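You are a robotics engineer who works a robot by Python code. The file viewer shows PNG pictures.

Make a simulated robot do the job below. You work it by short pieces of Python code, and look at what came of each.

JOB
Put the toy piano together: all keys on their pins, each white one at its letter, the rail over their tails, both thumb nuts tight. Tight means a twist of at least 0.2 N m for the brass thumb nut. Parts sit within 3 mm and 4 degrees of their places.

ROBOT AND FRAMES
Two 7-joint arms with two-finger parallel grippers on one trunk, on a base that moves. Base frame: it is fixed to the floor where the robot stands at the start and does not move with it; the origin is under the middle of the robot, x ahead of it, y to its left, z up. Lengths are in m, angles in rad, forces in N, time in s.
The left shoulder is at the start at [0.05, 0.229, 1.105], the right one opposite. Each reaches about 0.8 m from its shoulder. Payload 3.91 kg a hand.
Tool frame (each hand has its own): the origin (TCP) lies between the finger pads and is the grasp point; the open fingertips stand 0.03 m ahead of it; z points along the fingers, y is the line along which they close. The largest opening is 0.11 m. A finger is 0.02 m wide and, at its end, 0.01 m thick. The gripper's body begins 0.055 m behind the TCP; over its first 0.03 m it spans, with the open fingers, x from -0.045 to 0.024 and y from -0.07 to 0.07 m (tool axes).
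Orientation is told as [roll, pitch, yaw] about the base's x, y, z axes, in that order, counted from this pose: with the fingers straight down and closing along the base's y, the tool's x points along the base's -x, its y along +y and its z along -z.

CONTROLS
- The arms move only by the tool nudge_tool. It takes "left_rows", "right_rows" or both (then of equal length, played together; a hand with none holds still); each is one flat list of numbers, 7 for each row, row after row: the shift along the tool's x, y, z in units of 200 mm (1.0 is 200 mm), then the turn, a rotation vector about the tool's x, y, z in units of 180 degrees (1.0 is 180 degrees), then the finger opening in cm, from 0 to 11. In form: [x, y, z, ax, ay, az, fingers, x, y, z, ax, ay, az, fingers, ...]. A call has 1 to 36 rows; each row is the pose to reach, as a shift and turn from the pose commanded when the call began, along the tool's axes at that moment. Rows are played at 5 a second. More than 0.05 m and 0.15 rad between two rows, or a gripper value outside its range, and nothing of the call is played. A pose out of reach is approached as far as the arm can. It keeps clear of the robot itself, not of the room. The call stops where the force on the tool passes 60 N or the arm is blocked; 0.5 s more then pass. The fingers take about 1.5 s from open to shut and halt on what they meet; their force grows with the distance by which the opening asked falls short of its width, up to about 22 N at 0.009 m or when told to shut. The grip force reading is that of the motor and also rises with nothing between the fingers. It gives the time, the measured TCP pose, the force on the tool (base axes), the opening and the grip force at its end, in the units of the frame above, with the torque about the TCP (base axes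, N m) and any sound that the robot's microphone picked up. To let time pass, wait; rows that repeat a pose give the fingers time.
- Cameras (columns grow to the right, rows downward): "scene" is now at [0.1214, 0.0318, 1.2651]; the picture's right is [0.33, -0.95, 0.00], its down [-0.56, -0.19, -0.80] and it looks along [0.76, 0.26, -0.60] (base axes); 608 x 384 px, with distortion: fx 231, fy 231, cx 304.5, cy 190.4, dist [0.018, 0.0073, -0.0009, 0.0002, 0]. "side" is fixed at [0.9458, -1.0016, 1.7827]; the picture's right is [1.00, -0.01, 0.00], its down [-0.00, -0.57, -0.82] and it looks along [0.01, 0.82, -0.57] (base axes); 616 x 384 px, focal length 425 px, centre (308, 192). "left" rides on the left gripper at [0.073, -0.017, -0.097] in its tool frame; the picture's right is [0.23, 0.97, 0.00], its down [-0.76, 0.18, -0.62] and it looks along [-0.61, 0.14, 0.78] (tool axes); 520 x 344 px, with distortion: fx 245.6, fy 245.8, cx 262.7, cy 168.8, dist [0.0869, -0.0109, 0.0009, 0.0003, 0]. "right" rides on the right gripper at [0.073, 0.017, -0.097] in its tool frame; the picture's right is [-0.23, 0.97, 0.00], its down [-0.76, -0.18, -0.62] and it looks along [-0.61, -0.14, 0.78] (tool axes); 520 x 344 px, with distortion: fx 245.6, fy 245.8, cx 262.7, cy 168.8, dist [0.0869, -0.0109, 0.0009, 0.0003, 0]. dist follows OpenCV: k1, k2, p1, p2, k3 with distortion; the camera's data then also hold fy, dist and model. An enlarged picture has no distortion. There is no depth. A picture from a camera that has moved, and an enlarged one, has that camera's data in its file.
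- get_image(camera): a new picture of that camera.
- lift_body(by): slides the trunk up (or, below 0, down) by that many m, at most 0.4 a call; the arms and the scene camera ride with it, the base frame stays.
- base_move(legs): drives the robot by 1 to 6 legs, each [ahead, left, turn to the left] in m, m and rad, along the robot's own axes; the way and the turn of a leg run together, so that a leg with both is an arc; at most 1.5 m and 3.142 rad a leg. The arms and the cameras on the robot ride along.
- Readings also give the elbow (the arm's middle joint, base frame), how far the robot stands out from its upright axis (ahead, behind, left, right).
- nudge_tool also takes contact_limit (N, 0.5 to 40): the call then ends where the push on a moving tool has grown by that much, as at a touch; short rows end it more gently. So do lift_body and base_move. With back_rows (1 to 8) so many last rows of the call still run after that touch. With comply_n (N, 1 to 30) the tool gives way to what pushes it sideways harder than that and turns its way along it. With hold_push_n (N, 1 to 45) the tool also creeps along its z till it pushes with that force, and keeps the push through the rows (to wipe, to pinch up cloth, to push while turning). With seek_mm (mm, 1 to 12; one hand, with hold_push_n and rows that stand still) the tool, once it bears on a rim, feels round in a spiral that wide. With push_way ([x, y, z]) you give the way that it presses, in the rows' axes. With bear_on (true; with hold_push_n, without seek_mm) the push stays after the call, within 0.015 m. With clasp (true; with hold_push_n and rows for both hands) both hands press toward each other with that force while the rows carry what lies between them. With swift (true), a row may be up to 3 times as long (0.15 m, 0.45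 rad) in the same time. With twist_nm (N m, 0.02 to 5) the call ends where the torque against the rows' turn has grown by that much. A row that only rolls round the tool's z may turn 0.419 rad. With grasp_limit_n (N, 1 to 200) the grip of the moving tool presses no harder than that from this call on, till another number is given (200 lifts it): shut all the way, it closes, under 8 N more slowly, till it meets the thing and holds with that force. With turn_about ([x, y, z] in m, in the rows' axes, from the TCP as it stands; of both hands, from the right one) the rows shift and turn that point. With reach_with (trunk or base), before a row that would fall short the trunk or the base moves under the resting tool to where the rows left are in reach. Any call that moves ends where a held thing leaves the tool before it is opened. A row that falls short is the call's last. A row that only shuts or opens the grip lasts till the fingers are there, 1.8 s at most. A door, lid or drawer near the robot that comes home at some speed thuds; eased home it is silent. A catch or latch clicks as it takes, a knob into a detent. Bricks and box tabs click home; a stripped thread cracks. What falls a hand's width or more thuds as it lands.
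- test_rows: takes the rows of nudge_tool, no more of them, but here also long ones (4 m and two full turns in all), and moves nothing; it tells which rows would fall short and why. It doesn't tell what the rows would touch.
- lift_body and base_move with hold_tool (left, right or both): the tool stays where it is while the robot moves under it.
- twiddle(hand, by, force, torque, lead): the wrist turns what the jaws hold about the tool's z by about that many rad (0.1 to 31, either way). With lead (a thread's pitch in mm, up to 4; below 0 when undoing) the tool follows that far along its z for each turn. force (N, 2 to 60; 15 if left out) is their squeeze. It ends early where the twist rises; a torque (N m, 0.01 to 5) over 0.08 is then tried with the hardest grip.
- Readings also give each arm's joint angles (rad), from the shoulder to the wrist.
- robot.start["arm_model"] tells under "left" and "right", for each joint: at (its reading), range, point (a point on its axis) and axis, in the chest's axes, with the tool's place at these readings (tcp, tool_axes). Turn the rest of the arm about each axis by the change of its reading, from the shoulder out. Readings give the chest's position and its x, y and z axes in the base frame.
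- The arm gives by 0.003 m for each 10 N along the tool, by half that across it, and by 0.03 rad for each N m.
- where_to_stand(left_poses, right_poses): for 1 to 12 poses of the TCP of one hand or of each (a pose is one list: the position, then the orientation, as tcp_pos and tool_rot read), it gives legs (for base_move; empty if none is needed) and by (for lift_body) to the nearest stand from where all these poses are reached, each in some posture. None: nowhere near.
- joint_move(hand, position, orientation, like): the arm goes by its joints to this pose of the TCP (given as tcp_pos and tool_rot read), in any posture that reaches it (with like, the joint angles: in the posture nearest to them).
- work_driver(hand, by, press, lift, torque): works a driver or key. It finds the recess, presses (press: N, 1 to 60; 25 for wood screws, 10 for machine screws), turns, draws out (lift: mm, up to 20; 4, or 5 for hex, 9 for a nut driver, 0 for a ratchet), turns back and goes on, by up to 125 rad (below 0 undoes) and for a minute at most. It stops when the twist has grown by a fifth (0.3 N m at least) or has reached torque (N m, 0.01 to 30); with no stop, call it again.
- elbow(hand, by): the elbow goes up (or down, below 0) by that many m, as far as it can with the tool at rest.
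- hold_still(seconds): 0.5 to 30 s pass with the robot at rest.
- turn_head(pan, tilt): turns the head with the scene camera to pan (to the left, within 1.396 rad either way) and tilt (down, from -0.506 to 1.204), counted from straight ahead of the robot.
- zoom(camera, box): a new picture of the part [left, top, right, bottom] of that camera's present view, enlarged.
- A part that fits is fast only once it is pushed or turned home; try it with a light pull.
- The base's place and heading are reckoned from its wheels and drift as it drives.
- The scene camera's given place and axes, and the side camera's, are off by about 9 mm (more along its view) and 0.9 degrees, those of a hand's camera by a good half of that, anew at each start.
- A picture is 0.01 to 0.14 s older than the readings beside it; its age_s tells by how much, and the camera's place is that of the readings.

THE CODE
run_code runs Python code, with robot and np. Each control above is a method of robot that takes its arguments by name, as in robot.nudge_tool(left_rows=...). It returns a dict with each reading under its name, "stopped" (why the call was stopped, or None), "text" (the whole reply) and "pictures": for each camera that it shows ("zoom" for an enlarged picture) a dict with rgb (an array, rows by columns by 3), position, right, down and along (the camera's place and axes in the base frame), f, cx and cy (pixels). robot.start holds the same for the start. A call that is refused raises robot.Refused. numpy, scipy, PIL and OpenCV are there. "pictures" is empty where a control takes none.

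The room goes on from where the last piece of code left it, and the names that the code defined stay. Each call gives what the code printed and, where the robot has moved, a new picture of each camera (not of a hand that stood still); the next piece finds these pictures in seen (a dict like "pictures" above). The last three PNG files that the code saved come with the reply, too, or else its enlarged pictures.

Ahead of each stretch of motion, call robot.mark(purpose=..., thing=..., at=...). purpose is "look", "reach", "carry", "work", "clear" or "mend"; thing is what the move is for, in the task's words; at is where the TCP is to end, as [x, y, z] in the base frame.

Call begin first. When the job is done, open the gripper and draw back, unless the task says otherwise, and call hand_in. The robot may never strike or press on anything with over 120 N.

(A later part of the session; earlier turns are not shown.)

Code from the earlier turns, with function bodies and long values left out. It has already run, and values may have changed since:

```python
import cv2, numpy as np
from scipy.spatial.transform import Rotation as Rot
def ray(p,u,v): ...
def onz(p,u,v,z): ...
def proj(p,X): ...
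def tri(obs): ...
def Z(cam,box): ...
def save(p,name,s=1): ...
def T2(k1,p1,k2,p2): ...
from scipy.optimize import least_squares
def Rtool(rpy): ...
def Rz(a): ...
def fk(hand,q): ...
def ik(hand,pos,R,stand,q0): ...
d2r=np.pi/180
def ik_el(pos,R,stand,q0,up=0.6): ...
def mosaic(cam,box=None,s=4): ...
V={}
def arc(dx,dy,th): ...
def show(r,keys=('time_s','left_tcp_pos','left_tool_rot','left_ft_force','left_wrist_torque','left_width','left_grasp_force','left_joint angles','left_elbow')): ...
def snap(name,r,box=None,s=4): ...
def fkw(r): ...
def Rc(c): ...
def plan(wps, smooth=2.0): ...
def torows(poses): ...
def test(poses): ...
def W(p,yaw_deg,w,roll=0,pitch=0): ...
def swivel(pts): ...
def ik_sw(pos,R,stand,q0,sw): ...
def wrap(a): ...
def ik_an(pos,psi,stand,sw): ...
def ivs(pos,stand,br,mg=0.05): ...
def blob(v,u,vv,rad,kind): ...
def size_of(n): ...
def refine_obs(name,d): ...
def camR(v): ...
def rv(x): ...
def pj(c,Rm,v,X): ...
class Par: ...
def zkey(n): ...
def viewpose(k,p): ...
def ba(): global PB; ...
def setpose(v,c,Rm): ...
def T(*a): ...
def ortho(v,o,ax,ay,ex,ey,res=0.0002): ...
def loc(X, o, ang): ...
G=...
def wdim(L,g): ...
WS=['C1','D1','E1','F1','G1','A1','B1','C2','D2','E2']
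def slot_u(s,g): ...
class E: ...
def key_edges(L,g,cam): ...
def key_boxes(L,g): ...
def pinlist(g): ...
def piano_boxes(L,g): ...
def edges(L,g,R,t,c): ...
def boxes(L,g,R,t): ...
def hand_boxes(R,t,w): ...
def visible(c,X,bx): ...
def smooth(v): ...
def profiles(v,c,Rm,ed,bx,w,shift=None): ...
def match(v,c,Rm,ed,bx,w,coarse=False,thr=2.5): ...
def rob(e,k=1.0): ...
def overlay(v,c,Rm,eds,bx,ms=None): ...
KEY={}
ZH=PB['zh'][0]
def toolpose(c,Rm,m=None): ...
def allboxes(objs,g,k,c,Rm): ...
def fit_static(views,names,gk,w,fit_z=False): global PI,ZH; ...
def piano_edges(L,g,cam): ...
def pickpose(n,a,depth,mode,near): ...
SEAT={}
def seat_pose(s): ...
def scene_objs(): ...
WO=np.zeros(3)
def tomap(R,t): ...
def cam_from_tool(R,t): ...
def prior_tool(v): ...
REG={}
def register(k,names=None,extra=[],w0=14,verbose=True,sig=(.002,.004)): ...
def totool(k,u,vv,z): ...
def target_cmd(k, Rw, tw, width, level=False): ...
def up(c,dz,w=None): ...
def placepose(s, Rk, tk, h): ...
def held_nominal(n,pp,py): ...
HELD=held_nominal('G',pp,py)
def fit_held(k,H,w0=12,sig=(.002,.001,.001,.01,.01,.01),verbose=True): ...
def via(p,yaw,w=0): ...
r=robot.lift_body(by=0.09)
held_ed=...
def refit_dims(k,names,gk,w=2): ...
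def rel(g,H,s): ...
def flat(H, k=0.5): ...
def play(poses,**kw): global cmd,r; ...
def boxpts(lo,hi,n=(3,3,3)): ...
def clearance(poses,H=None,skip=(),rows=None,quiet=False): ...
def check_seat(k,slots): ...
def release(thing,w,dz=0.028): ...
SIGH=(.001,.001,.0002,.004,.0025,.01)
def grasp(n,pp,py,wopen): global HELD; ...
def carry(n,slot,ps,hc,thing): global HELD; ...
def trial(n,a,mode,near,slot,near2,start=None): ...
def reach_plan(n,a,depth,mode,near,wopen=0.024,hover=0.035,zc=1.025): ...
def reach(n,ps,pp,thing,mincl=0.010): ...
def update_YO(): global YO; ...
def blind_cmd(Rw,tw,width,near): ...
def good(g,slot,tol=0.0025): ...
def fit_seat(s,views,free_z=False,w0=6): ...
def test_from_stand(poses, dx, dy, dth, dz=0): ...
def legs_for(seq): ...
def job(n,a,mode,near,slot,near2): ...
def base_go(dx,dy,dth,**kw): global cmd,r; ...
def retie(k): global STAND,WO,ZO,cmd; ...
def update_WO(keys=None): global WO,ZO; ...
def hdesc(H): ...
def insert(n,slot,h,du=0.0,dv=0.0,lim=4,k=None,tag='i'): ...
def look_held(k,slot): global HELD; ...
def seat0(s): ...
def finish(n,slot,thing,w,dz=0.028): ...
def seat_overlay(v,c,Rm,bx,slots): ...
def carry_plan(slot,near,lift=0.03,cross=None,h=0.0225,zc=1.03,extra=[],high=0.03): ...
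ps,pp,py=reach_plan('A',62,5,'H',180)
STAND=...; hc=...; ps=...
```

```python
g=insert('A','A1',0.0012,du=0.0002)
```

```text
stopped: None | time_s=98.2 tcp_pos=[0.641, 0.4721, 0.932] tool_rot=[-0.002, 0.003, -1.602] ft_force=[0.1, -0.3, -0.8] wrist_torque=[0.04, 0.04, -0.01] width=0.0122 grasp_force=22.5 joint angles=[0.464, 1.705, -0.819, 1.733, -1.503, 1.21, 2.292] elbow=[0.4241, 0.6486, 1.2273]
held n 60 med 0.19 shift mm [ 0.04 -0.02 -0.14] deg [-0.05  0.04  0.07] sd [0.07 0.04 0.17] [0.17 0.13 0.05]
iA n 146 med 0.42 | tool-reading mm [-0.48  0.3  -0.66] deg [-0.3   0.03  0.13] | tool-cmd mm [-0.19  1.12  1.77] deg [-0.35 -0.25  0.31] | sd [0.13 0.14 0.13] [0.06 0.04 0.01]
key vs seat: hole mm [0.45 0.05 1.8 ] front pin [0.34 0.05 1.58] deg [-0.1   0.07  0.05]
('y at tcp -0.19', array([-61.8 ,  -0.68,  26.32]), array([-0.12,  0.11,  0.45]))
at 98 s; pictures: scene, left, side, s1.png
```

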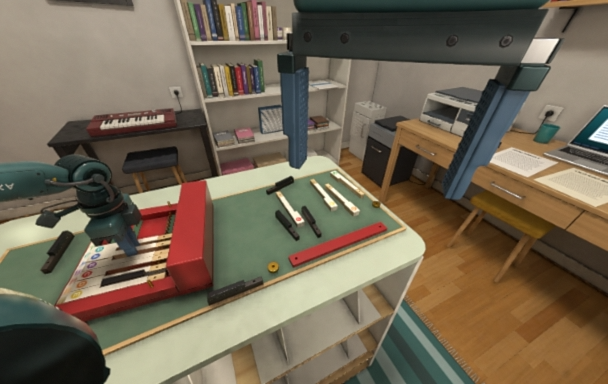

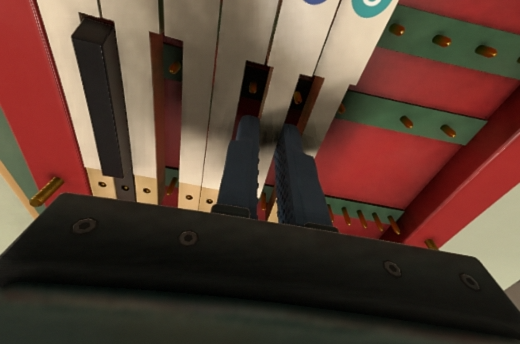

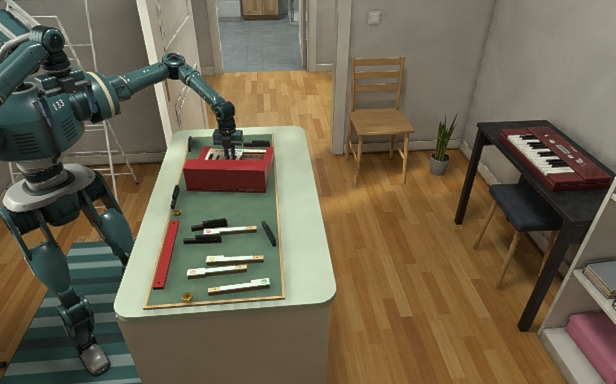

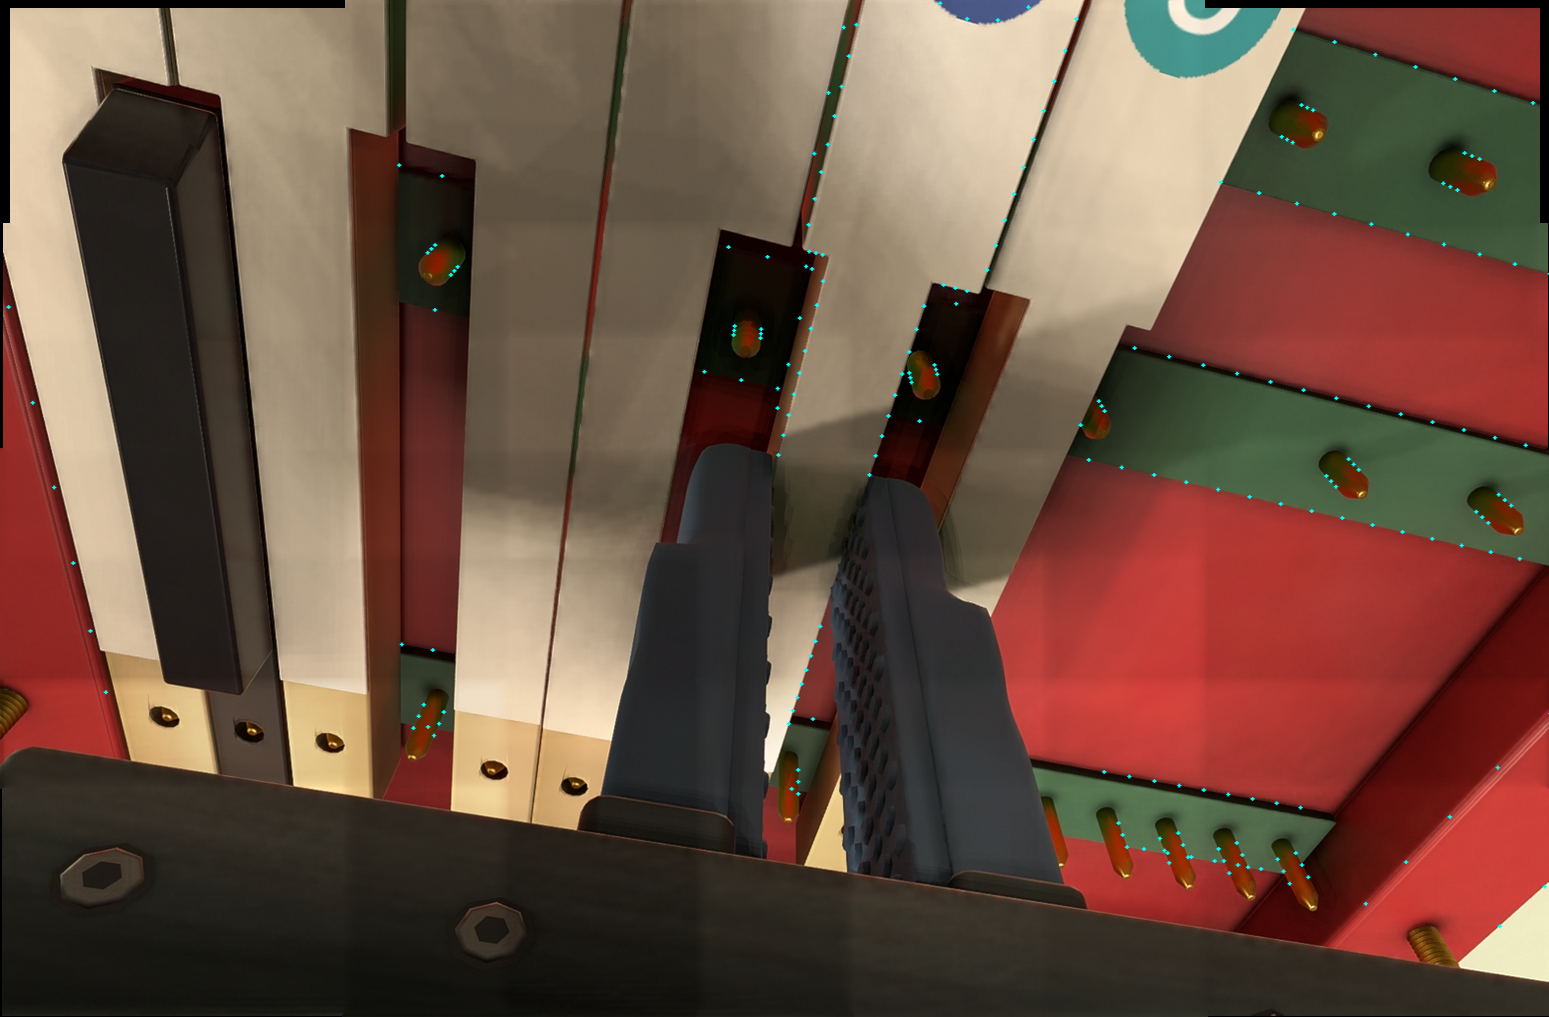

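```python
STAND+=['pA'];finish('A','A1','white key A',0.0158);STAND+=['rA'];update_WO()
for s in ('G1','B1','C2','D2','E2'): fit_seat(s,['rA'])
ps,pp,py=reach_plan('k5',55,6.5,'H',180,wopen=0.022)
if reach('k5',ps,pp,'black key'):
    if grasp('k5',pp,py,0.020):
        STAND+=['hk5'];update_WO();print(hdesc(HELD))
        g=REG['gk5'];save(overlay(V['gk5'],g['c'],g['Rm'],g['eds']+[held_ed(g,HELD)],g['bx']),'s1.png')
        ps,hc=carry_plan('C#2',270,high=0.035);cl=clearance(ps,HELD,skip=['k5']);t=test(ps)
```

```text
stopped: None | time_s=99.4 tcp_pos=[0.6418, 0.4724, 0.9595] tool_rot=[-0.002, 0.004, -1.604] ft_force=[-0.1, -0.1, 0.3] wrist_torque=[0.01, -0.01, -0.04] width=0.0158 grasp_force=0.0 joint angles=[0.487, 1.742, -0.78, 1.751, -1.468, 1.269, 2.286] elbow=[0.4156, 0.6525, 1.2355]
rA n 185 med 0.39 | tool-reading mm [ 0.41  0.61 -0.6 ] deg [-0.3  -0.01  0.17] | tool-cmd mm [0.01 1.11 1.17] deg [-0.29 -0.22  0.23] | sd [0.17 0.19 0.16] [0.06 0.05 0.01]
A1 n 55 med 0.12 hole u,v [0.19 0.12] front u 0.35 z hole 0.96 z front 0.23 sd 1.3
A1 n 61 med 0.16 hole u,v [0.23 0.15] front u 0.35
WO [0.0013 0.0009 0.0014] ZO 0.0012 YO 0.19 res 0.85
G1 n 70 med 0.3 hole u,v [0.31 0.49] front u 0.37
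B1 n 53 med 0.19 hole u,v [-0.24 -0.21] front u 0.46
C2 n 88 med 0.18 hole u,v [0.43 0.55] front u 0.65
D2 n 109 med 0.22 hole u,v [-0.43  0.59] front u -0.24
E2 n 76 med 0.27 hole u,v [-0.4   0.19] front u -0.07
1:23 2:24 3:27 4:31 5:33 6:35 7:35 8:35 9:38 10:44 11:44 12:38 13:33 14:29 15:28
15 rows: every row is in reach
stopped: None | time_s=102.7 tcp_pos=[0.7408, 0.6554, 0.9555] tool_rot=[0.006, 0.0, 3.115] ft_force=[-0.2, -0.8, 0.1] wrist_torque=[-0.03, -0.04, 0.03] width=0.0213 grasp_force=0.1 joint angles=[0.607, 1.536, -0.764, 0.859, -1.485, 1.435, -0.038] elbow=[0.4447, 0.6322, 1.1839]
hk5 n 193 med 0.29 | tool-reading mm [-0.76 -0.78 -0.87] deg [-0.17  0.01  0.36] | tool-cmd mm [ 0.3  -0.45  1.27] deg [-0.44  0.09  0.32] | sd [0.19 0.11 0.11] [0.04 0.06 0.02]
1:50 2:36 3:25 4:21
stopped: None | time_s=104.3 tcp_pos=[0.7393, 0.6564, 0.9197] tool_rot=[-0.003, 0.002, 3.116] ft_force=[-0.5, 1.0, 0.5] wrist_torque=[0.01, 0.0, 0.02] width=0.0107 grasp_force=22.1 joint angles=[0.559, 1.496, -0.798, 0.829, -1.461, 1.351, -0.049] elbow=[0.4446, 0.6269, 1.1741]
gk5 n 71 med 0.14 | tool-reading mm [-2.37  0.43  1.14] deg [0.14 0.09 0.01] | tool-cmd mm [-2.34  1.1   2.66] deg [-0.05  0.16  0.15] | sd [0.26 0.14 0.37] [0.07 0.06 0.05]
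from scene [-52.27   1.9   36.95]
held n 32 med 0.4 shift mm [-0.   -1.41 -0.03] deg [0.29 0.01 0.07] sd [1.   0.08 0.2 ] [0.17 0.14 0.16]
held hole [-52.27   0.43  36.93] grip depth 5.14
WO [0.0009 0.0014 0.0005] ZO 0.0013 YO 0.26 res 0.91
('y at tcp 0.34', array([-52.27,   0.43,  36.93]), array([-0.11,  0.08, -0.1 ]))
1:0held-mat 2:5held-mat 3:18 4:37 5:41 6:38 7:37 8:36 9:36 10:35 11:35 12:35 13:33 14:32 15:26 16:18 17:7held-D2 18:3held-D2
18 rows: every row is in reach
at 104 s; pictures: scene, left, side, s3.png, s2.png, s1.png
```

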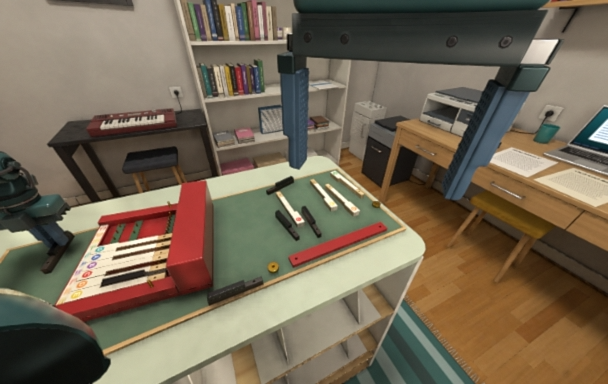

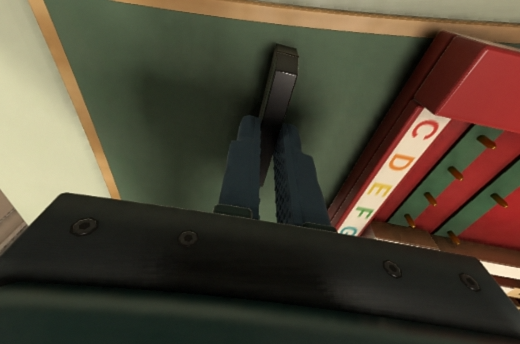

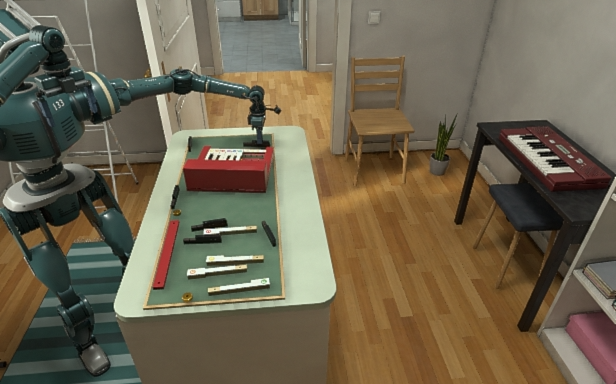

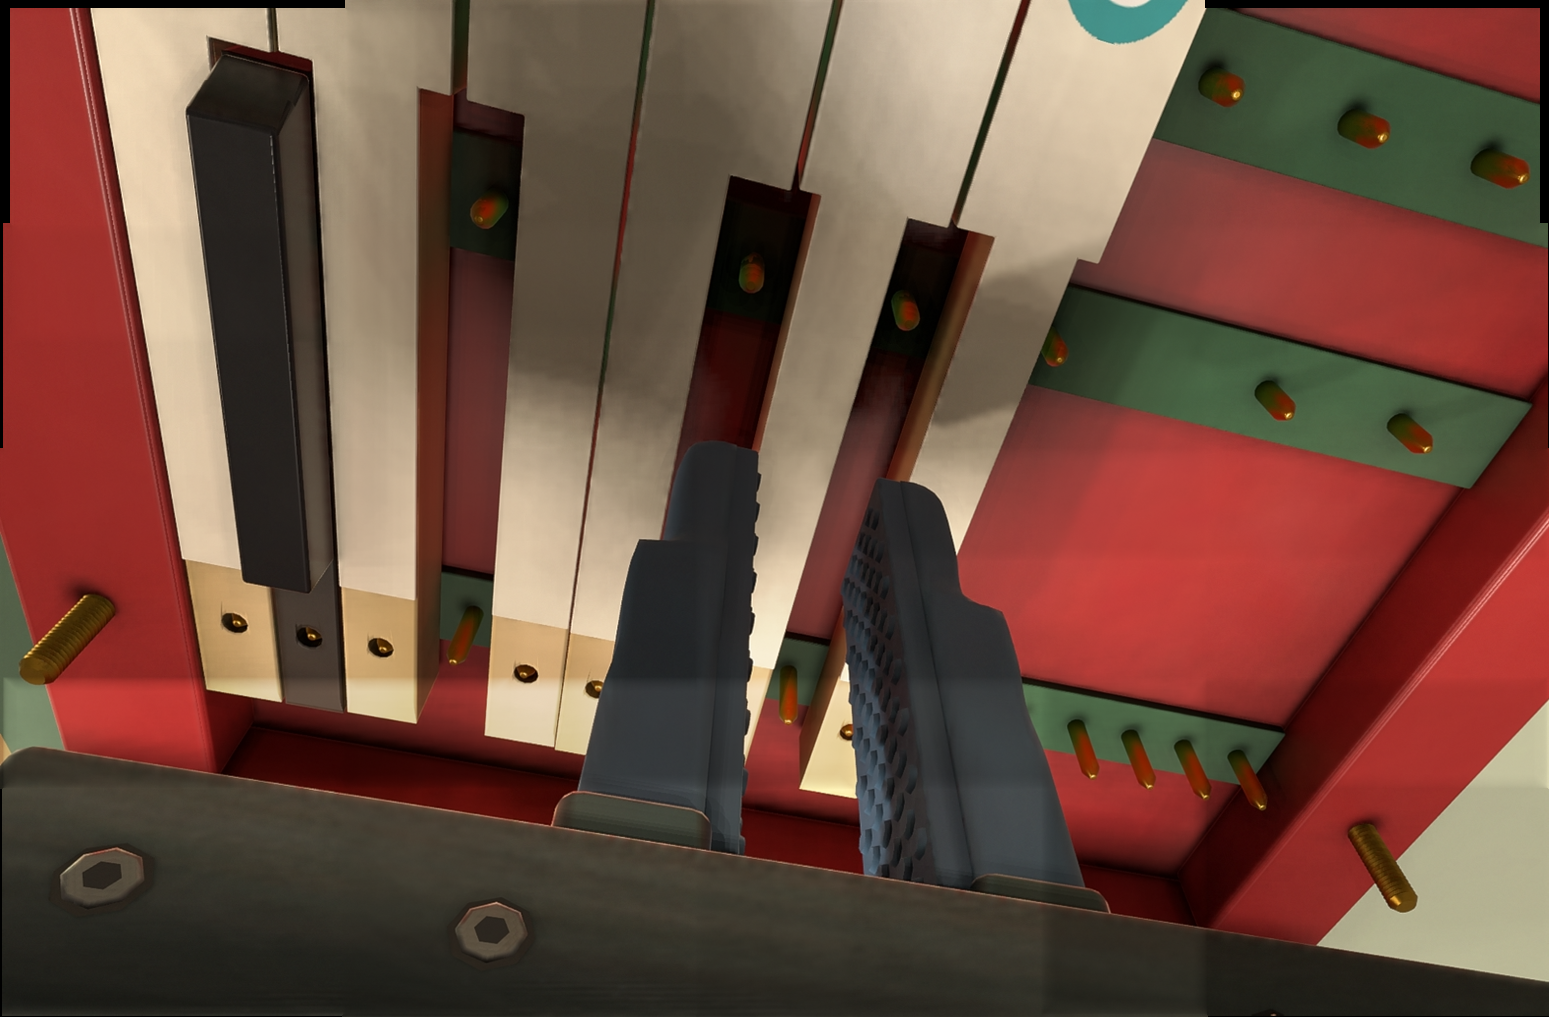

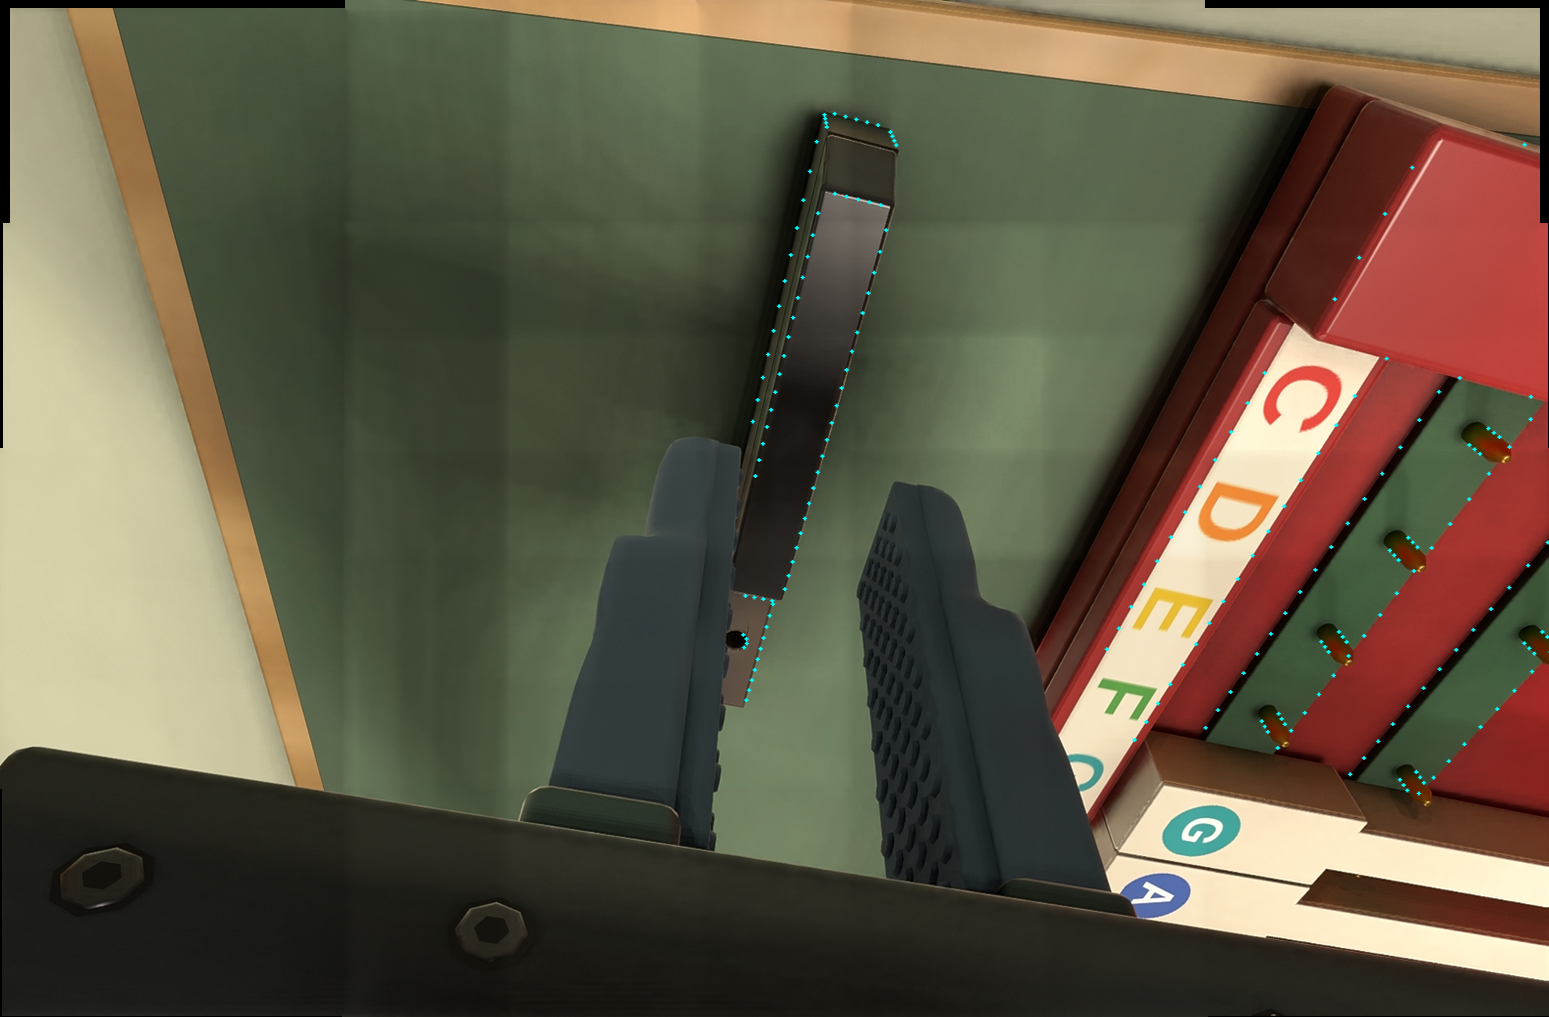

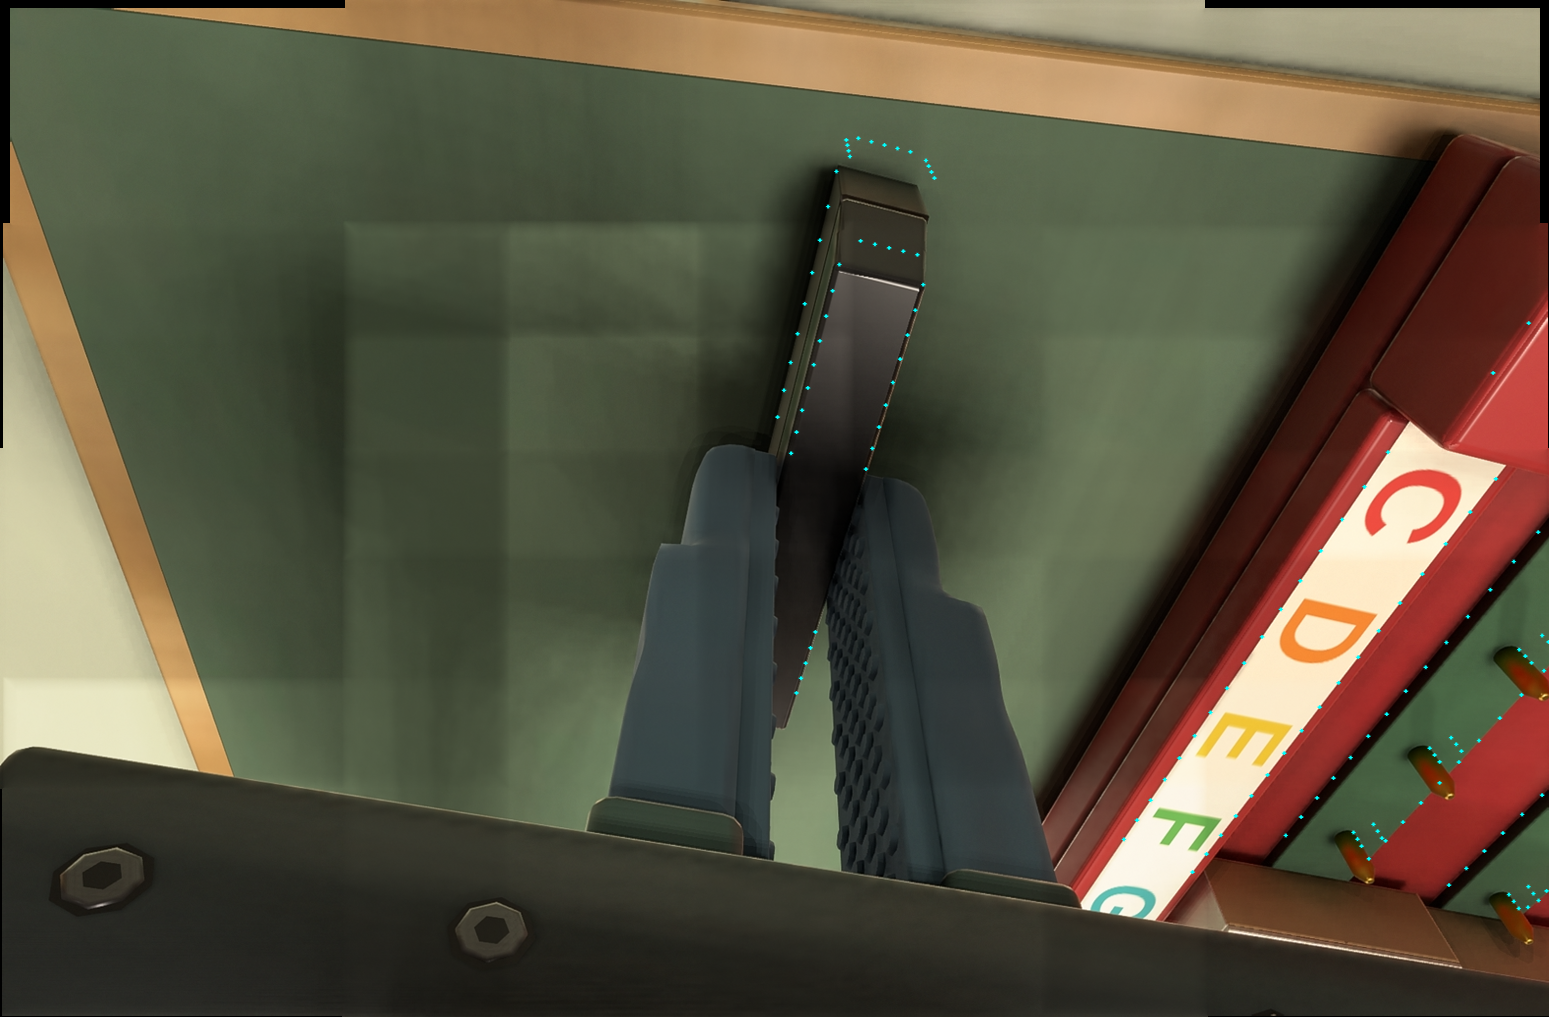

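```python
def register(k,names=None,extra=[],w0=14,verbose=True,sig=(.002,.004),prev=None):
    v=V[k];R0_,t0_=tomap(*prior_tool(v))
    if prev:
        a=V[prev]['cmd'];b=v['cmd'];Rw=Rz(WO[2]);t1=REG[prev]['t']+Rw@(b[:3]-a[:3]);R1=Rw@Rc(b)@Rc(a).T@Rw.T@REG[prev]['R']
        t0_=t0_*.25+t1*.75;R0_=Rot.from_matrix([R0_,R1]).mean().as_matrix()
    c0,Rm0=cam_from_tool(R0_,t0_);x=np.zeros(6);objs=scene_objs()
    def pose(x): return c0+x[:3],rv(x[3:])@Rm0
    for it,w in enumerate((w0,5,3,2)):
        c,Rm=pose(x);Rt,tt=toolpose(c,Rm)
        bx=allboxes(objs,G,k,c,Rm)+[b for L,R,t in extra for b in boxes(L,G,Rt@R,tt+Rt@t)]
        eds=[edges(L,G,R,t,c) for n,L,R,t in objs if (n in names if names else n not in SEAT)]
        eds=[[a[(e[4]!='bot')|(n not in SEAT)] for a in e] for e,n in zip(eds,[o[0] for o in objs if (o[0] in names if names else o[0] not in SEAT)])]
        ed=[np.concatenate(z) for z in zip(*eds)];m=match(v,c,Rm,ed,bx,w,coarse=it==0)
        X=ed[0][m[0]];wt=m[3]*np.where(np.isin(ed[4][m[0]],['cheek','stud','disc','top','top0','top1']),.4,1)
        def res(x): return ((pj(*pose(x),v,X)-m[1])*m[2]).sum(1)
        o=least_squares(lambda x:np.r_[rob(res(x),3 if it==0 else .7)*wt/.5,x/np.repeat(sig,3)],x,x_scale=.001);x=o.x
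    c,Rm=pose(x);R,t=toolpose(c,Rm);e=res(x);sd=np.sqrt(np.diag(np.linalg.inv(o.jac.T@o.jac)))
    REG[k]=dict(c=c,Rm=Rm,R=R,t=t,bx=bx,eds=eds,WO=WO.copy())
    Rk,tk=tomap(Rc(v['cmd']),v['cmd'][:3])
    if verbose: print(k,'n',len(e),'med',round(np.median(abs(e)),2) if len(e) else None,'| tool-prior mm',np.round((t-t0_)*1000,2),'deg',np.round(x[3:]/d2r,2),'| tool-cmd mm',np.round((t-tk)*1000,2),'deg',np.round(Rot.from_matrix(R@Rk.T).as_rotvec()/d2r,2),'| sd',np.round(sd[:3]*1000,2),np.round(sd[3:]/d2r,2))
    return REG[k]
def after_grasp(n):
    global HELD
    v=V['g'+n];L,p=KEY[n]
    g=register('g'+n,names=[q for q in KEY if q!=n]+['P'],sig=(.0007,.002),prev='h'+n,w0=10)
    H=(L,g['R'].T@Rz(p[2]),g['R'].T@(np.array([p[0],p[1],ZH])-g['t']))
    print('from scene',hdesc(H))
    # the pads centre and square the key
    Rn=np.array([[0,-1.,0],[-1,0,0],[0,0,-1]]) if H[2][0]>0 else np.array([[0,1.,0],[1,0,0],[0,0,-1]])
    e=Rot.from_matrix(H[1]@Rn.T).as_rotvec();H=(L,rv([0,e[1],e[2]*.5])@Rn,np.array([H[2][0],H[2][0]*e[2]*.5,H[2][2]]))
    HELD=fit_held('g'+n,H,sig=SIGH);print(hdesc(HELD),'grip depth',round(30-(HELD[2]+HELD[1]@[0,abs(HELD[2][0]),(G['bh'] if L=='k' else G['tiv'])/1000])[2]*1000,2))
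    save(overlay(v,g['c'],g['Rm'],g['eds']+[held_ed(g,HELD)],g['bx']),'s1.png')
def grasp(n,pp,py,wopen):
    gc=target_cmd('h'+n,Rtool([0,0,py*d2r]),pp,wopen)
    ps=plan([(up(gc,0.018),0.02),(gc,0.012)],1.5)
    cl=clearance(ps,skip=[n])
    if min(cl)[0]<0.0015: print('too tight');return False
    play(np.vstack([ps,up(gc,0,0.0)]))
    snap('g'+n,r,[60,0,460,260],4);after_grasp(n);return True
after_grasp('k5')
ps,hc=carry_plan('C#2',270,high=0.035);cl=clearance(ps,HELD,skip=['k5']);t=test(ps)
```

```text
gk5 n 79 med 0.37 | tool-prior mm [ 0.89  0.3  -0.49] deg [-0.11 -0.04  0.06] | tool-cmd mm [0.99 0.24 0.84] deg [-0.43  0.04  0.31] | sd [0.22 0.14 0.32] [0.06 0.06 0.04]
from scene ('y at tcp 0.57', array([-55.88,   0.63,  35.02]), array([-0.01, -0.06, -0.06]))
held n 55 med 0.31 shift mm [0.07 0.06 0.01] deg [-0.1   0.03  0.09] sd [0.07 0.06 0.2 ] [0.15 0.13 0.12]
('y at tcp 0.06', array([-55.82,   0.  ,  35.05]), array([-0.1 , -0.02,  0.06])) grip depth 6.92
1:0held-mat 2:7held-mat 3:20 4:38 5:41 6:39 7:37 8:37 9:36 10:36 11:35 12:35 13:32 14:32 15:26 16:18 17:7held-D2 18:3held-D2
18 rows: every row is in reach
at 104 s; pictures: scene, side, s1.png
```

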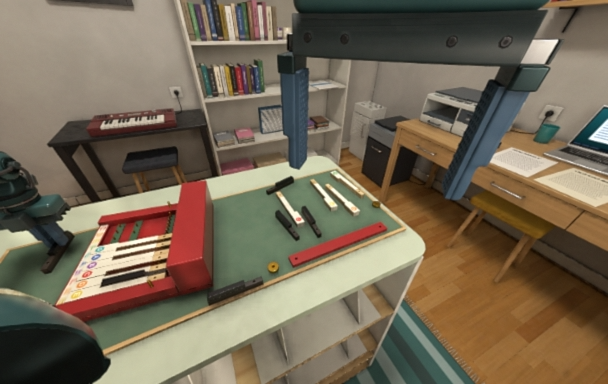

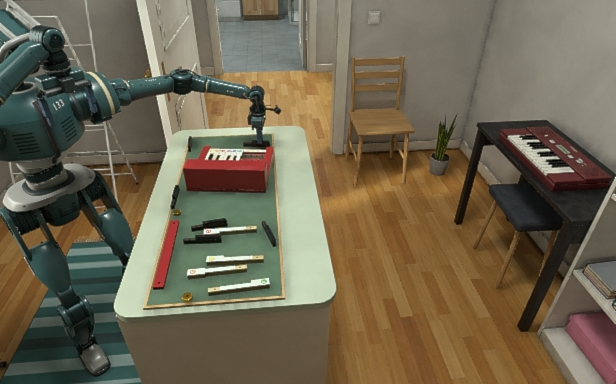

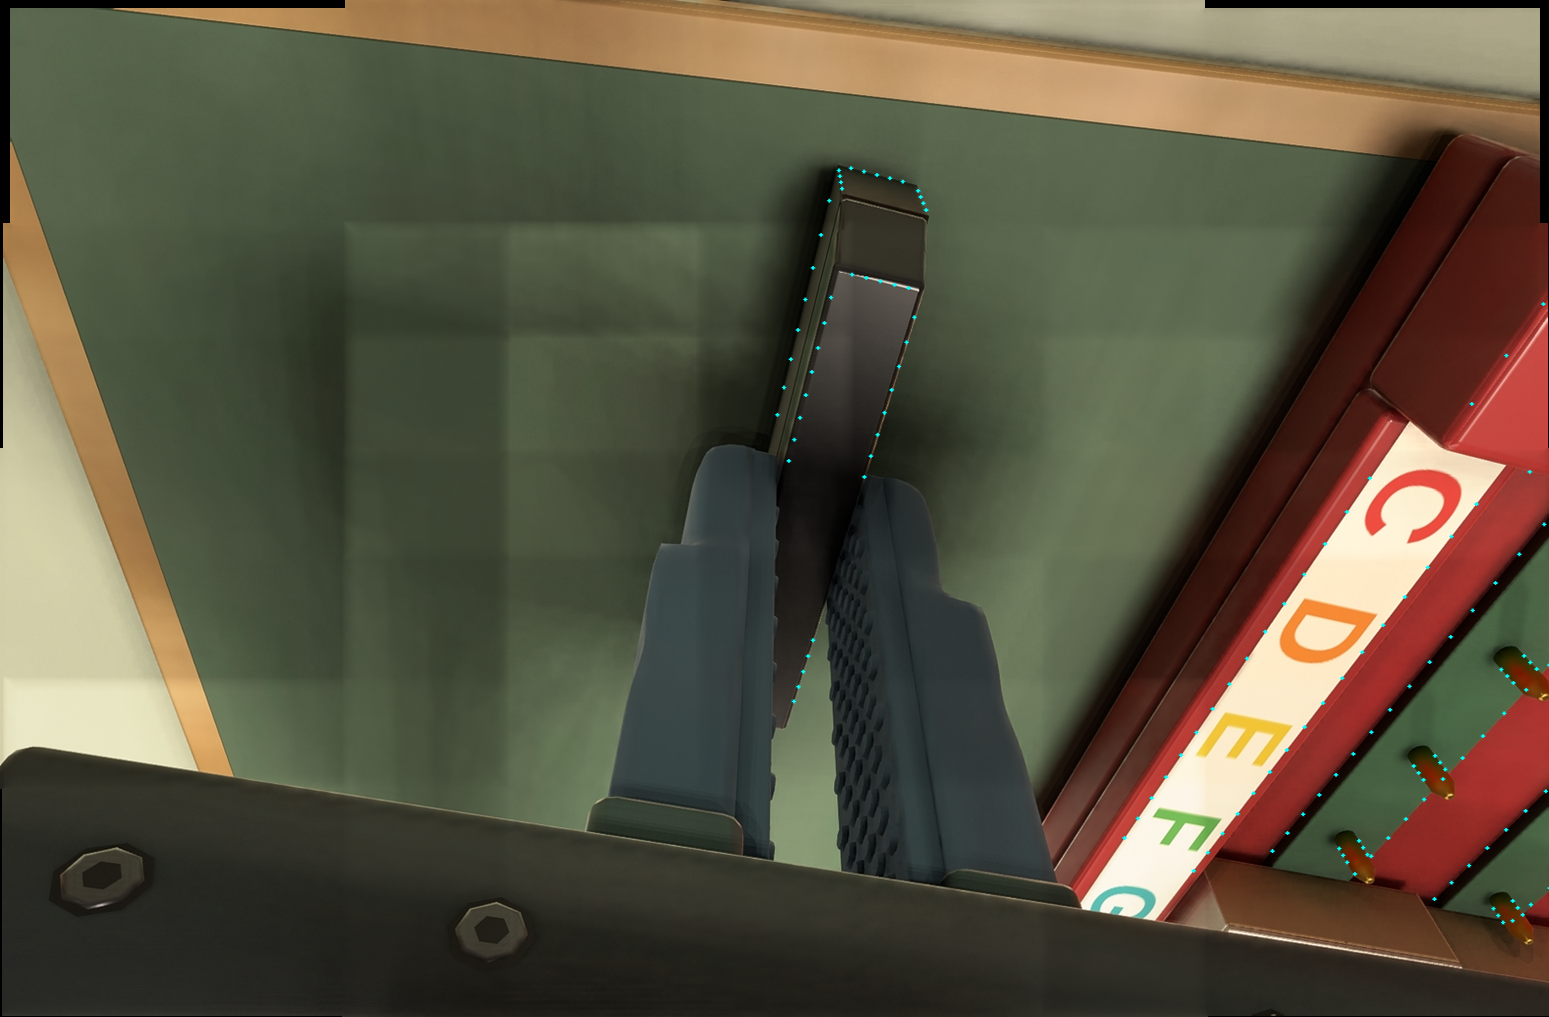

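```python
def whites(ex=None): return [s for s in SEAT if '#' not in s and s!=ex]
def look_held(k,slot):
    global HELD
    v=snap(k,r,[60,0,460,260],4)
    H=fit_held(k,HELD,sig=SIGH,w0=3 if HELD[0]=='k' else 12)
    if k[0]=='p': HELD=H
    g=register(k,names=['P']+whites(),extra=[HELD],prev=None if k[0]=='p' else LASTV[0],w0=18 if k[0]=='p' else 10);rel(g,HELD,slot);print(hdesc(H));LASTV[0]=k
    save(overlay(v,g['c'],g['Rm'],g['eds']+[held_ed(g,HELD)],g['bx']),'s1.png');return g
LASTV=[None]
def finish(n,slot,thing,w,dz=0.028):
    release(thing,w,dz);SEAT[slot]=seat0(slot)
    v=snap('r'+n,r,[60,0,460,260],4);g=register('r'+n,names=['P']+whites(slot),prev=LASTV[0],w0=10)
    if '#' not in slot: fit_seat(slot,['r'+n],True,w0=5);fit_seat(slot,['r'+n],w0=5)
    save(seat_overlay(v,g['c'],g['Rm'],g['bx'],[slot]),'s3.png');STAND.append('r'+n)
def gap(slot):
    i=WS.index(slot[0]+slot[2]);o=[]
    for s in WS[i:i+2]:
        Rs,ts=seat_pose(s);R,t=SEAT[s];o.append([(Rs.T@(t+R@[0,a,0]-ts)-[0,a,0])[:2]*1000 for a in (0,.1)])
    o=np.array(o);print('neighbours',WS[i:i+2],'u at tail',o[:,0,0].round(2),'u at front',o[:,1,0].round(2),'v',o[:,0,1].round(2));return o[:,:,0].mean()/1000
g=carry('k5','C#2',ps,hc,'black key');du=gap('C#2')
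g2=register('pk5',names=['P'],extra=[HELD],w0=5,prev='pk5');rel(g2,HELD,'C#2');REG['pk5']=g
```

```text
stopped: None | time_s=108.3 tcp_pos=[0.585, 0.4688, 0.9608] tool_rot=[0.002, -0.002, -1.608] ft_force=[0.4, 0.1, -0.1] wrist_torque=[-0.02, 0.0, 0.03] width=0.0106 grasp_force=22.0 joint angles=[0.438, 1.927, -0.859, 1.995, -1.414, 1.087, 2.381] elbow=[0.3908, 0.658, 1.2845]
held n 54 med 0.18 shift mm [ 0.16 -0.04 -0.02] deg [ 0.03 -0.    0.02] sd [0.06 0.07 0.19] [0.15 0.12 0.13]
pk5 n 528 med 0.26 | tool-prior mm [ 0.2  -0.27 -0.9 ] deg [-0.17  0.08  0.07] | tool-cmd mm [0.2  0.18 0.42] deg [-0.38 -0.07  0.07] | sd [0.05 0.05 0.03] [0.02 0.02 0.01]
key vs seat: hole mm [ 0.01  0.12 22.02] front pin [ 0.31  0.12 21.46] deg [-0.38 -0.06 -0.21]
('y at tcp 0.02', array([-55.66,  -0.05,  35.03]), array([-0.07, -0.03,  0.07]))
neighbours ['C2', 'D2'] u at tail [ 0.43 -0.43] u at front [ 0.6  -0.28] v [0.55 0.59]
pk5 n 103 med 0.28 | tool-prior mm [-0.26 -0.17  0.49] deg [0.07 0.1  0.1 ] | tool-cmd mm [-0.11  0.08  1.13] deg [-0.22 -0.01  0.14] | sd [0.27 0.29 0.21] [0.11 0.08 0.02]
key vs seat: hole mm [-0.27  0.1  22.58] front pin [-0.07  0.1  22.25] deg [-0.22  0.01 -0.14]
at 108 s; pictures: scene, left, side, s1.png
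```

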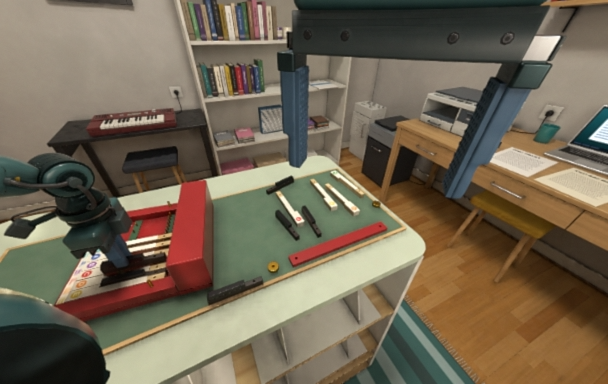

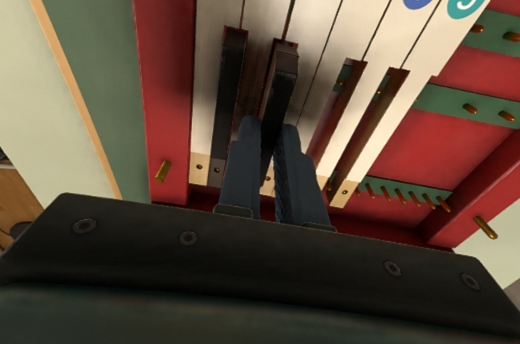

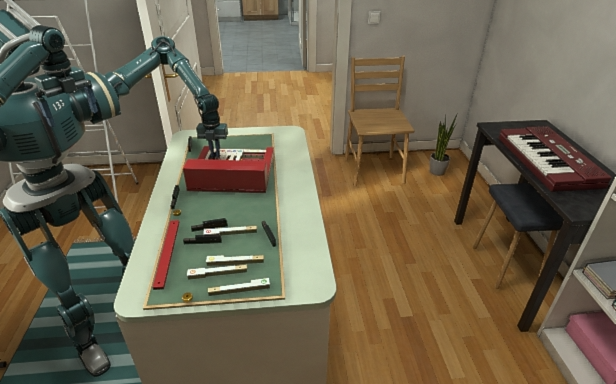

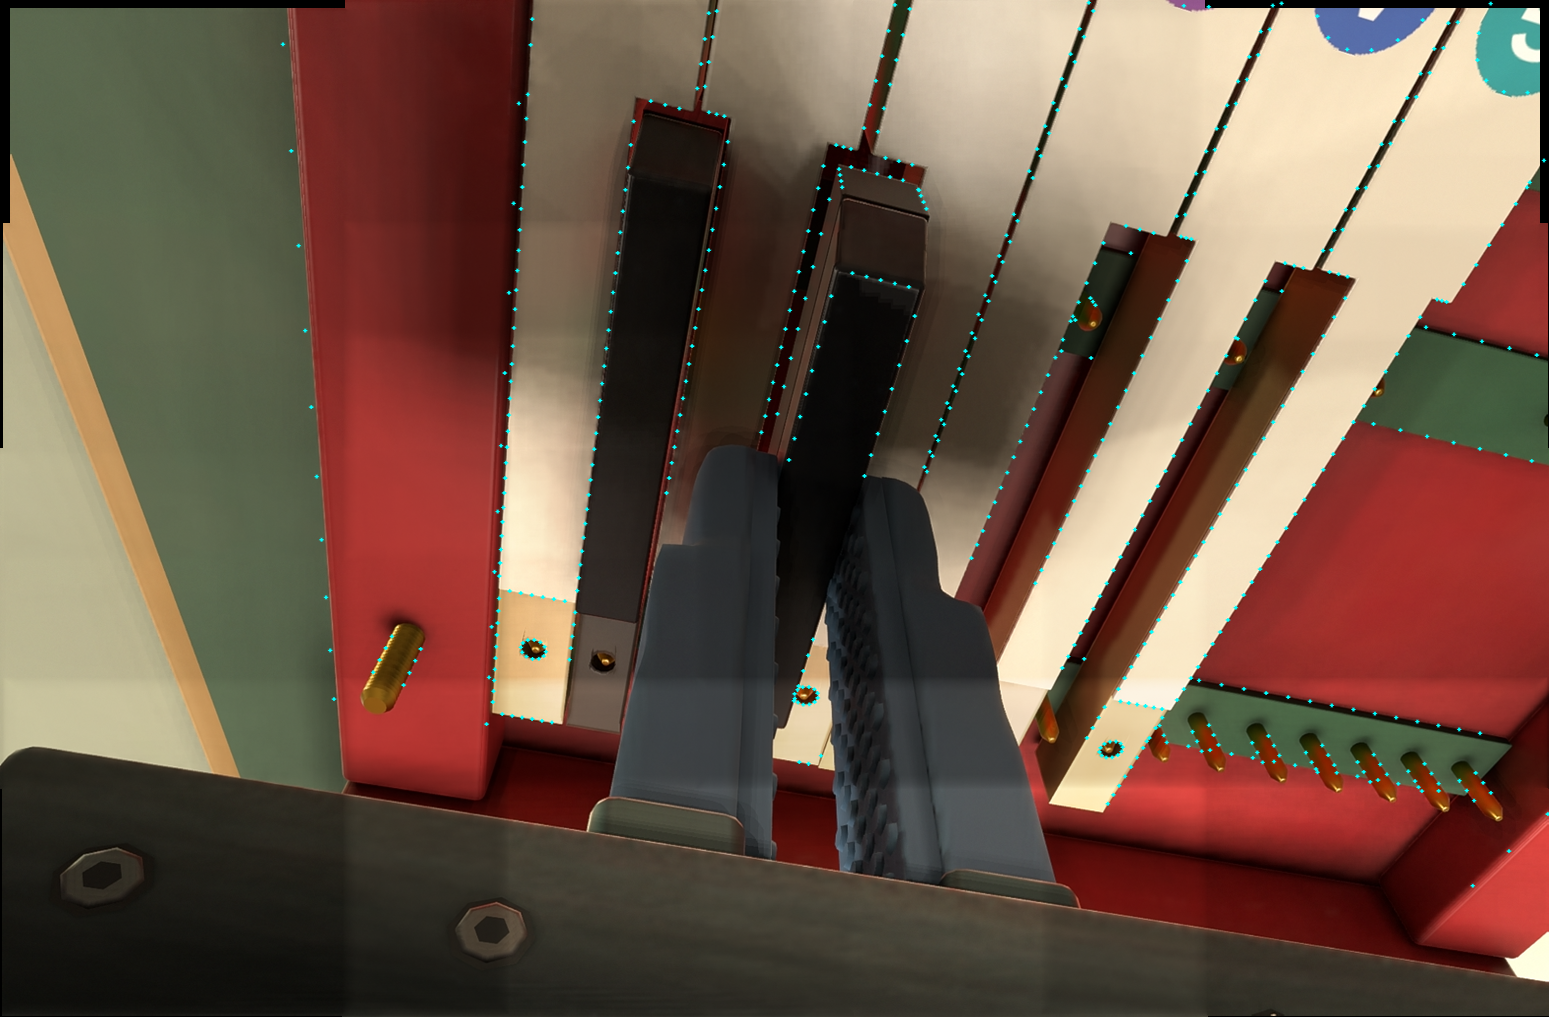

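```python
def seated_ok(g,slot,hmax=0.003):
    Rs,ts=seat_pose(slot);t=Rs.T@(g['t']+g['R']@HELD[2]-ts);return np.linalg.norm(t[:2])<0.0012 and t[2]<hmax and r['stopped'] is None and np.linalg.norm(r['left_ft_force'])<4
STAND.append('pk5')
g=insert('k5','C#2',0.0012,du=du)
if seated_ok(g,'C#2'):
    finish('k5','C#2','black key',0.0145);update_WO()
    ps,pp,py=reach_plan('k7',52,6.5,'T',270,wopen=0.022)
    if reach('k7',ps,pp,'black key'):
        if grasp('k7',pp,py,0.020):
            STAND+=['hk7'];update_WO()
            ps,hc=carry_plan('G#1',90,high=0.04);cl=clearance(ps,HELD,skip=['k7']);t=test(ps)
```

```text
stopped: None | time_s=110.1 tcp_pos=[0.5846, 0.4686, 0.9396] tool_rot=[0.003, 0.007, -1.601] ft_force=[0.2, 0.1, -0.5] wrist_torque=[-0.01, -0.01, 0.01] width=0.0106 grasp_force=22.0 joint angles=[0.408, 1.89, -0.874, 1.986, -1.468, 1.054, 2.417] elbow=[0.3988, 0.6556, 1.2773]
held n 45 med 0.26 shift mm [-0.01  0.04  0.01] deg [-0.11 -0.    0.01] sd [0.11 0.07 0.2 ] [0.15 0.14 0.14]
ik5 n 482 med 0.28 | tool-prior mm [0.13 0.2  0.65] deg [-0.03 -0.05  0.15] | tool-cmd mm [0.23 0.38 1.19] deg [-0.27 -0.27  0.33] | sd [0.04 0.04 0.03] [0.01 0.01 0.01]
key vs seat: hole mm [0.47 0.27 1.86] front pin [0.09 0.27 2.04] deg [ 0.12 -0.19  0.26]
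('y at tcp 0.06', array([-55.67,  -0.02,  35.03]), array([-0.17, -0.03,  0.08]))
stopped: None | time_s=111.6 tcp_pos=[0.5842, 0.4681, 0.969] tool_rot=[0.003, 0.007, -1.601] ft_force=[-0.6, 0.0, 0.2] wrist_torque=[0.02, 0.03, 0.0] width=0.0143 grasp_force=0.0 joint angles=[0.438, 1.941, -0.838, 2.004, -1.407, 1.107, 2.395] elbow=[0.391, 0.6577, 1.2887]
rk5 n 555 med 0.26 | tool-prior mm [-0.24  0.24 -0.29] deg [-0.09 -0.02  0.06] | tool-cmd mm [-0.08  0.38  1.02] deg [-0.26 -0.33  0.35] | sd [0.05 0.06 0.03] [0.02 0.02 0.01]
WO [0.0006 0.0018 0.0001] ZO 0.0012 YO 0.28 res 0.92
1:22 2:25 3:29 4:35 5:45 6:43 7:39 8:31 9:28
9 rows: every row is in reach
stopped: None | time_s=113.9 tcp_pos=[0.4308, 0.6466, 0.9547] tool_rot=[0.002, -0.007, -1.368] ft_force=[0.4, -0.4, -0.5] wrist_torque=[0.03, 0.01, 0.01] width=0.0217 grasp_force=0.0 joint angles=[0.737, 2.496, -1.677, 2.18, -1.264, 0.702, 1.958] elbow=[0.2327, 0.6681, 1.3701]
hk7 n 100 med 0.37 | tool-prior mm [ 0.67 -0.05 -2.27] deg [-0.17  0.12 -0.18] | tool-cmd mm [ 0.09  0.86 -0.68] deg [-0.57 -0.11  0.2 ] | sd [0.2  0.39 0.37] [0.14 0.07 0.04]
1:50 2:37 3:27 4:23
stopped: None | time_s=115.6 tcp_pos=[0.4306, 0.6441, 0.9204] tool_rot=[0.005, 0.013, -1.37] ft_force=[0.9, 0.2, 0.6] wrist_torque=[0.05, 0.03, 0.05] width=0.0104 grasp_force=21.9 joint angles=[0.686, 2.389, -1.737, 2.168, -1.381, 0.585, 2.079] elbow=[0.2632, 0.674, 1.3588]
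gk7 n 0 med None | tool-prior mm [-0.  0. -0.] deg [0. 0. 0.] | tool-cmd mm [-0.17  0.51 -0.5 ] deg [-0.23 -0.15  0.2 ] | sd [0.7 0.7 0.7] [0.11 0.11 0.11]
from scene ('y at tcp 0.26', array([52.09,  0.26, 35.97]), array([ 0.11, -0.33,  0.  ]))
held n 72 med 0.54 shift mm [ 0.46  0.06 -0.03] deg [-0.27  0.02  0.09] sd [0.06 0.08 0.19] [0.18 0.14 0.09]
('y at tcp 0.05', array([52.55,  0.14, 35.92]), array([-0.27, -0.3 ,  0.09])) grip depth 6.36
WO [ 0.0003  0.0022 -0.0006] ZO 0.001 YO 0.31 res 1.06
1:2held-mat 2:8held-mat 3:21 4:34 5:46 6:55 7:53 8:51 9:47 10:43 11:43 12:43 13:42 14:42 15:41 16:41 17:39 18:33 19:31 20:29 21:29 22:29 23:29 24:29 25:32 26:37 27:35 28:30 29:19 30:8held-A1 31:3held-A1
31 rows: every row is in reach
at 116 s; pictures: scene, left, side, s3.png, s2.png, s1.png
```

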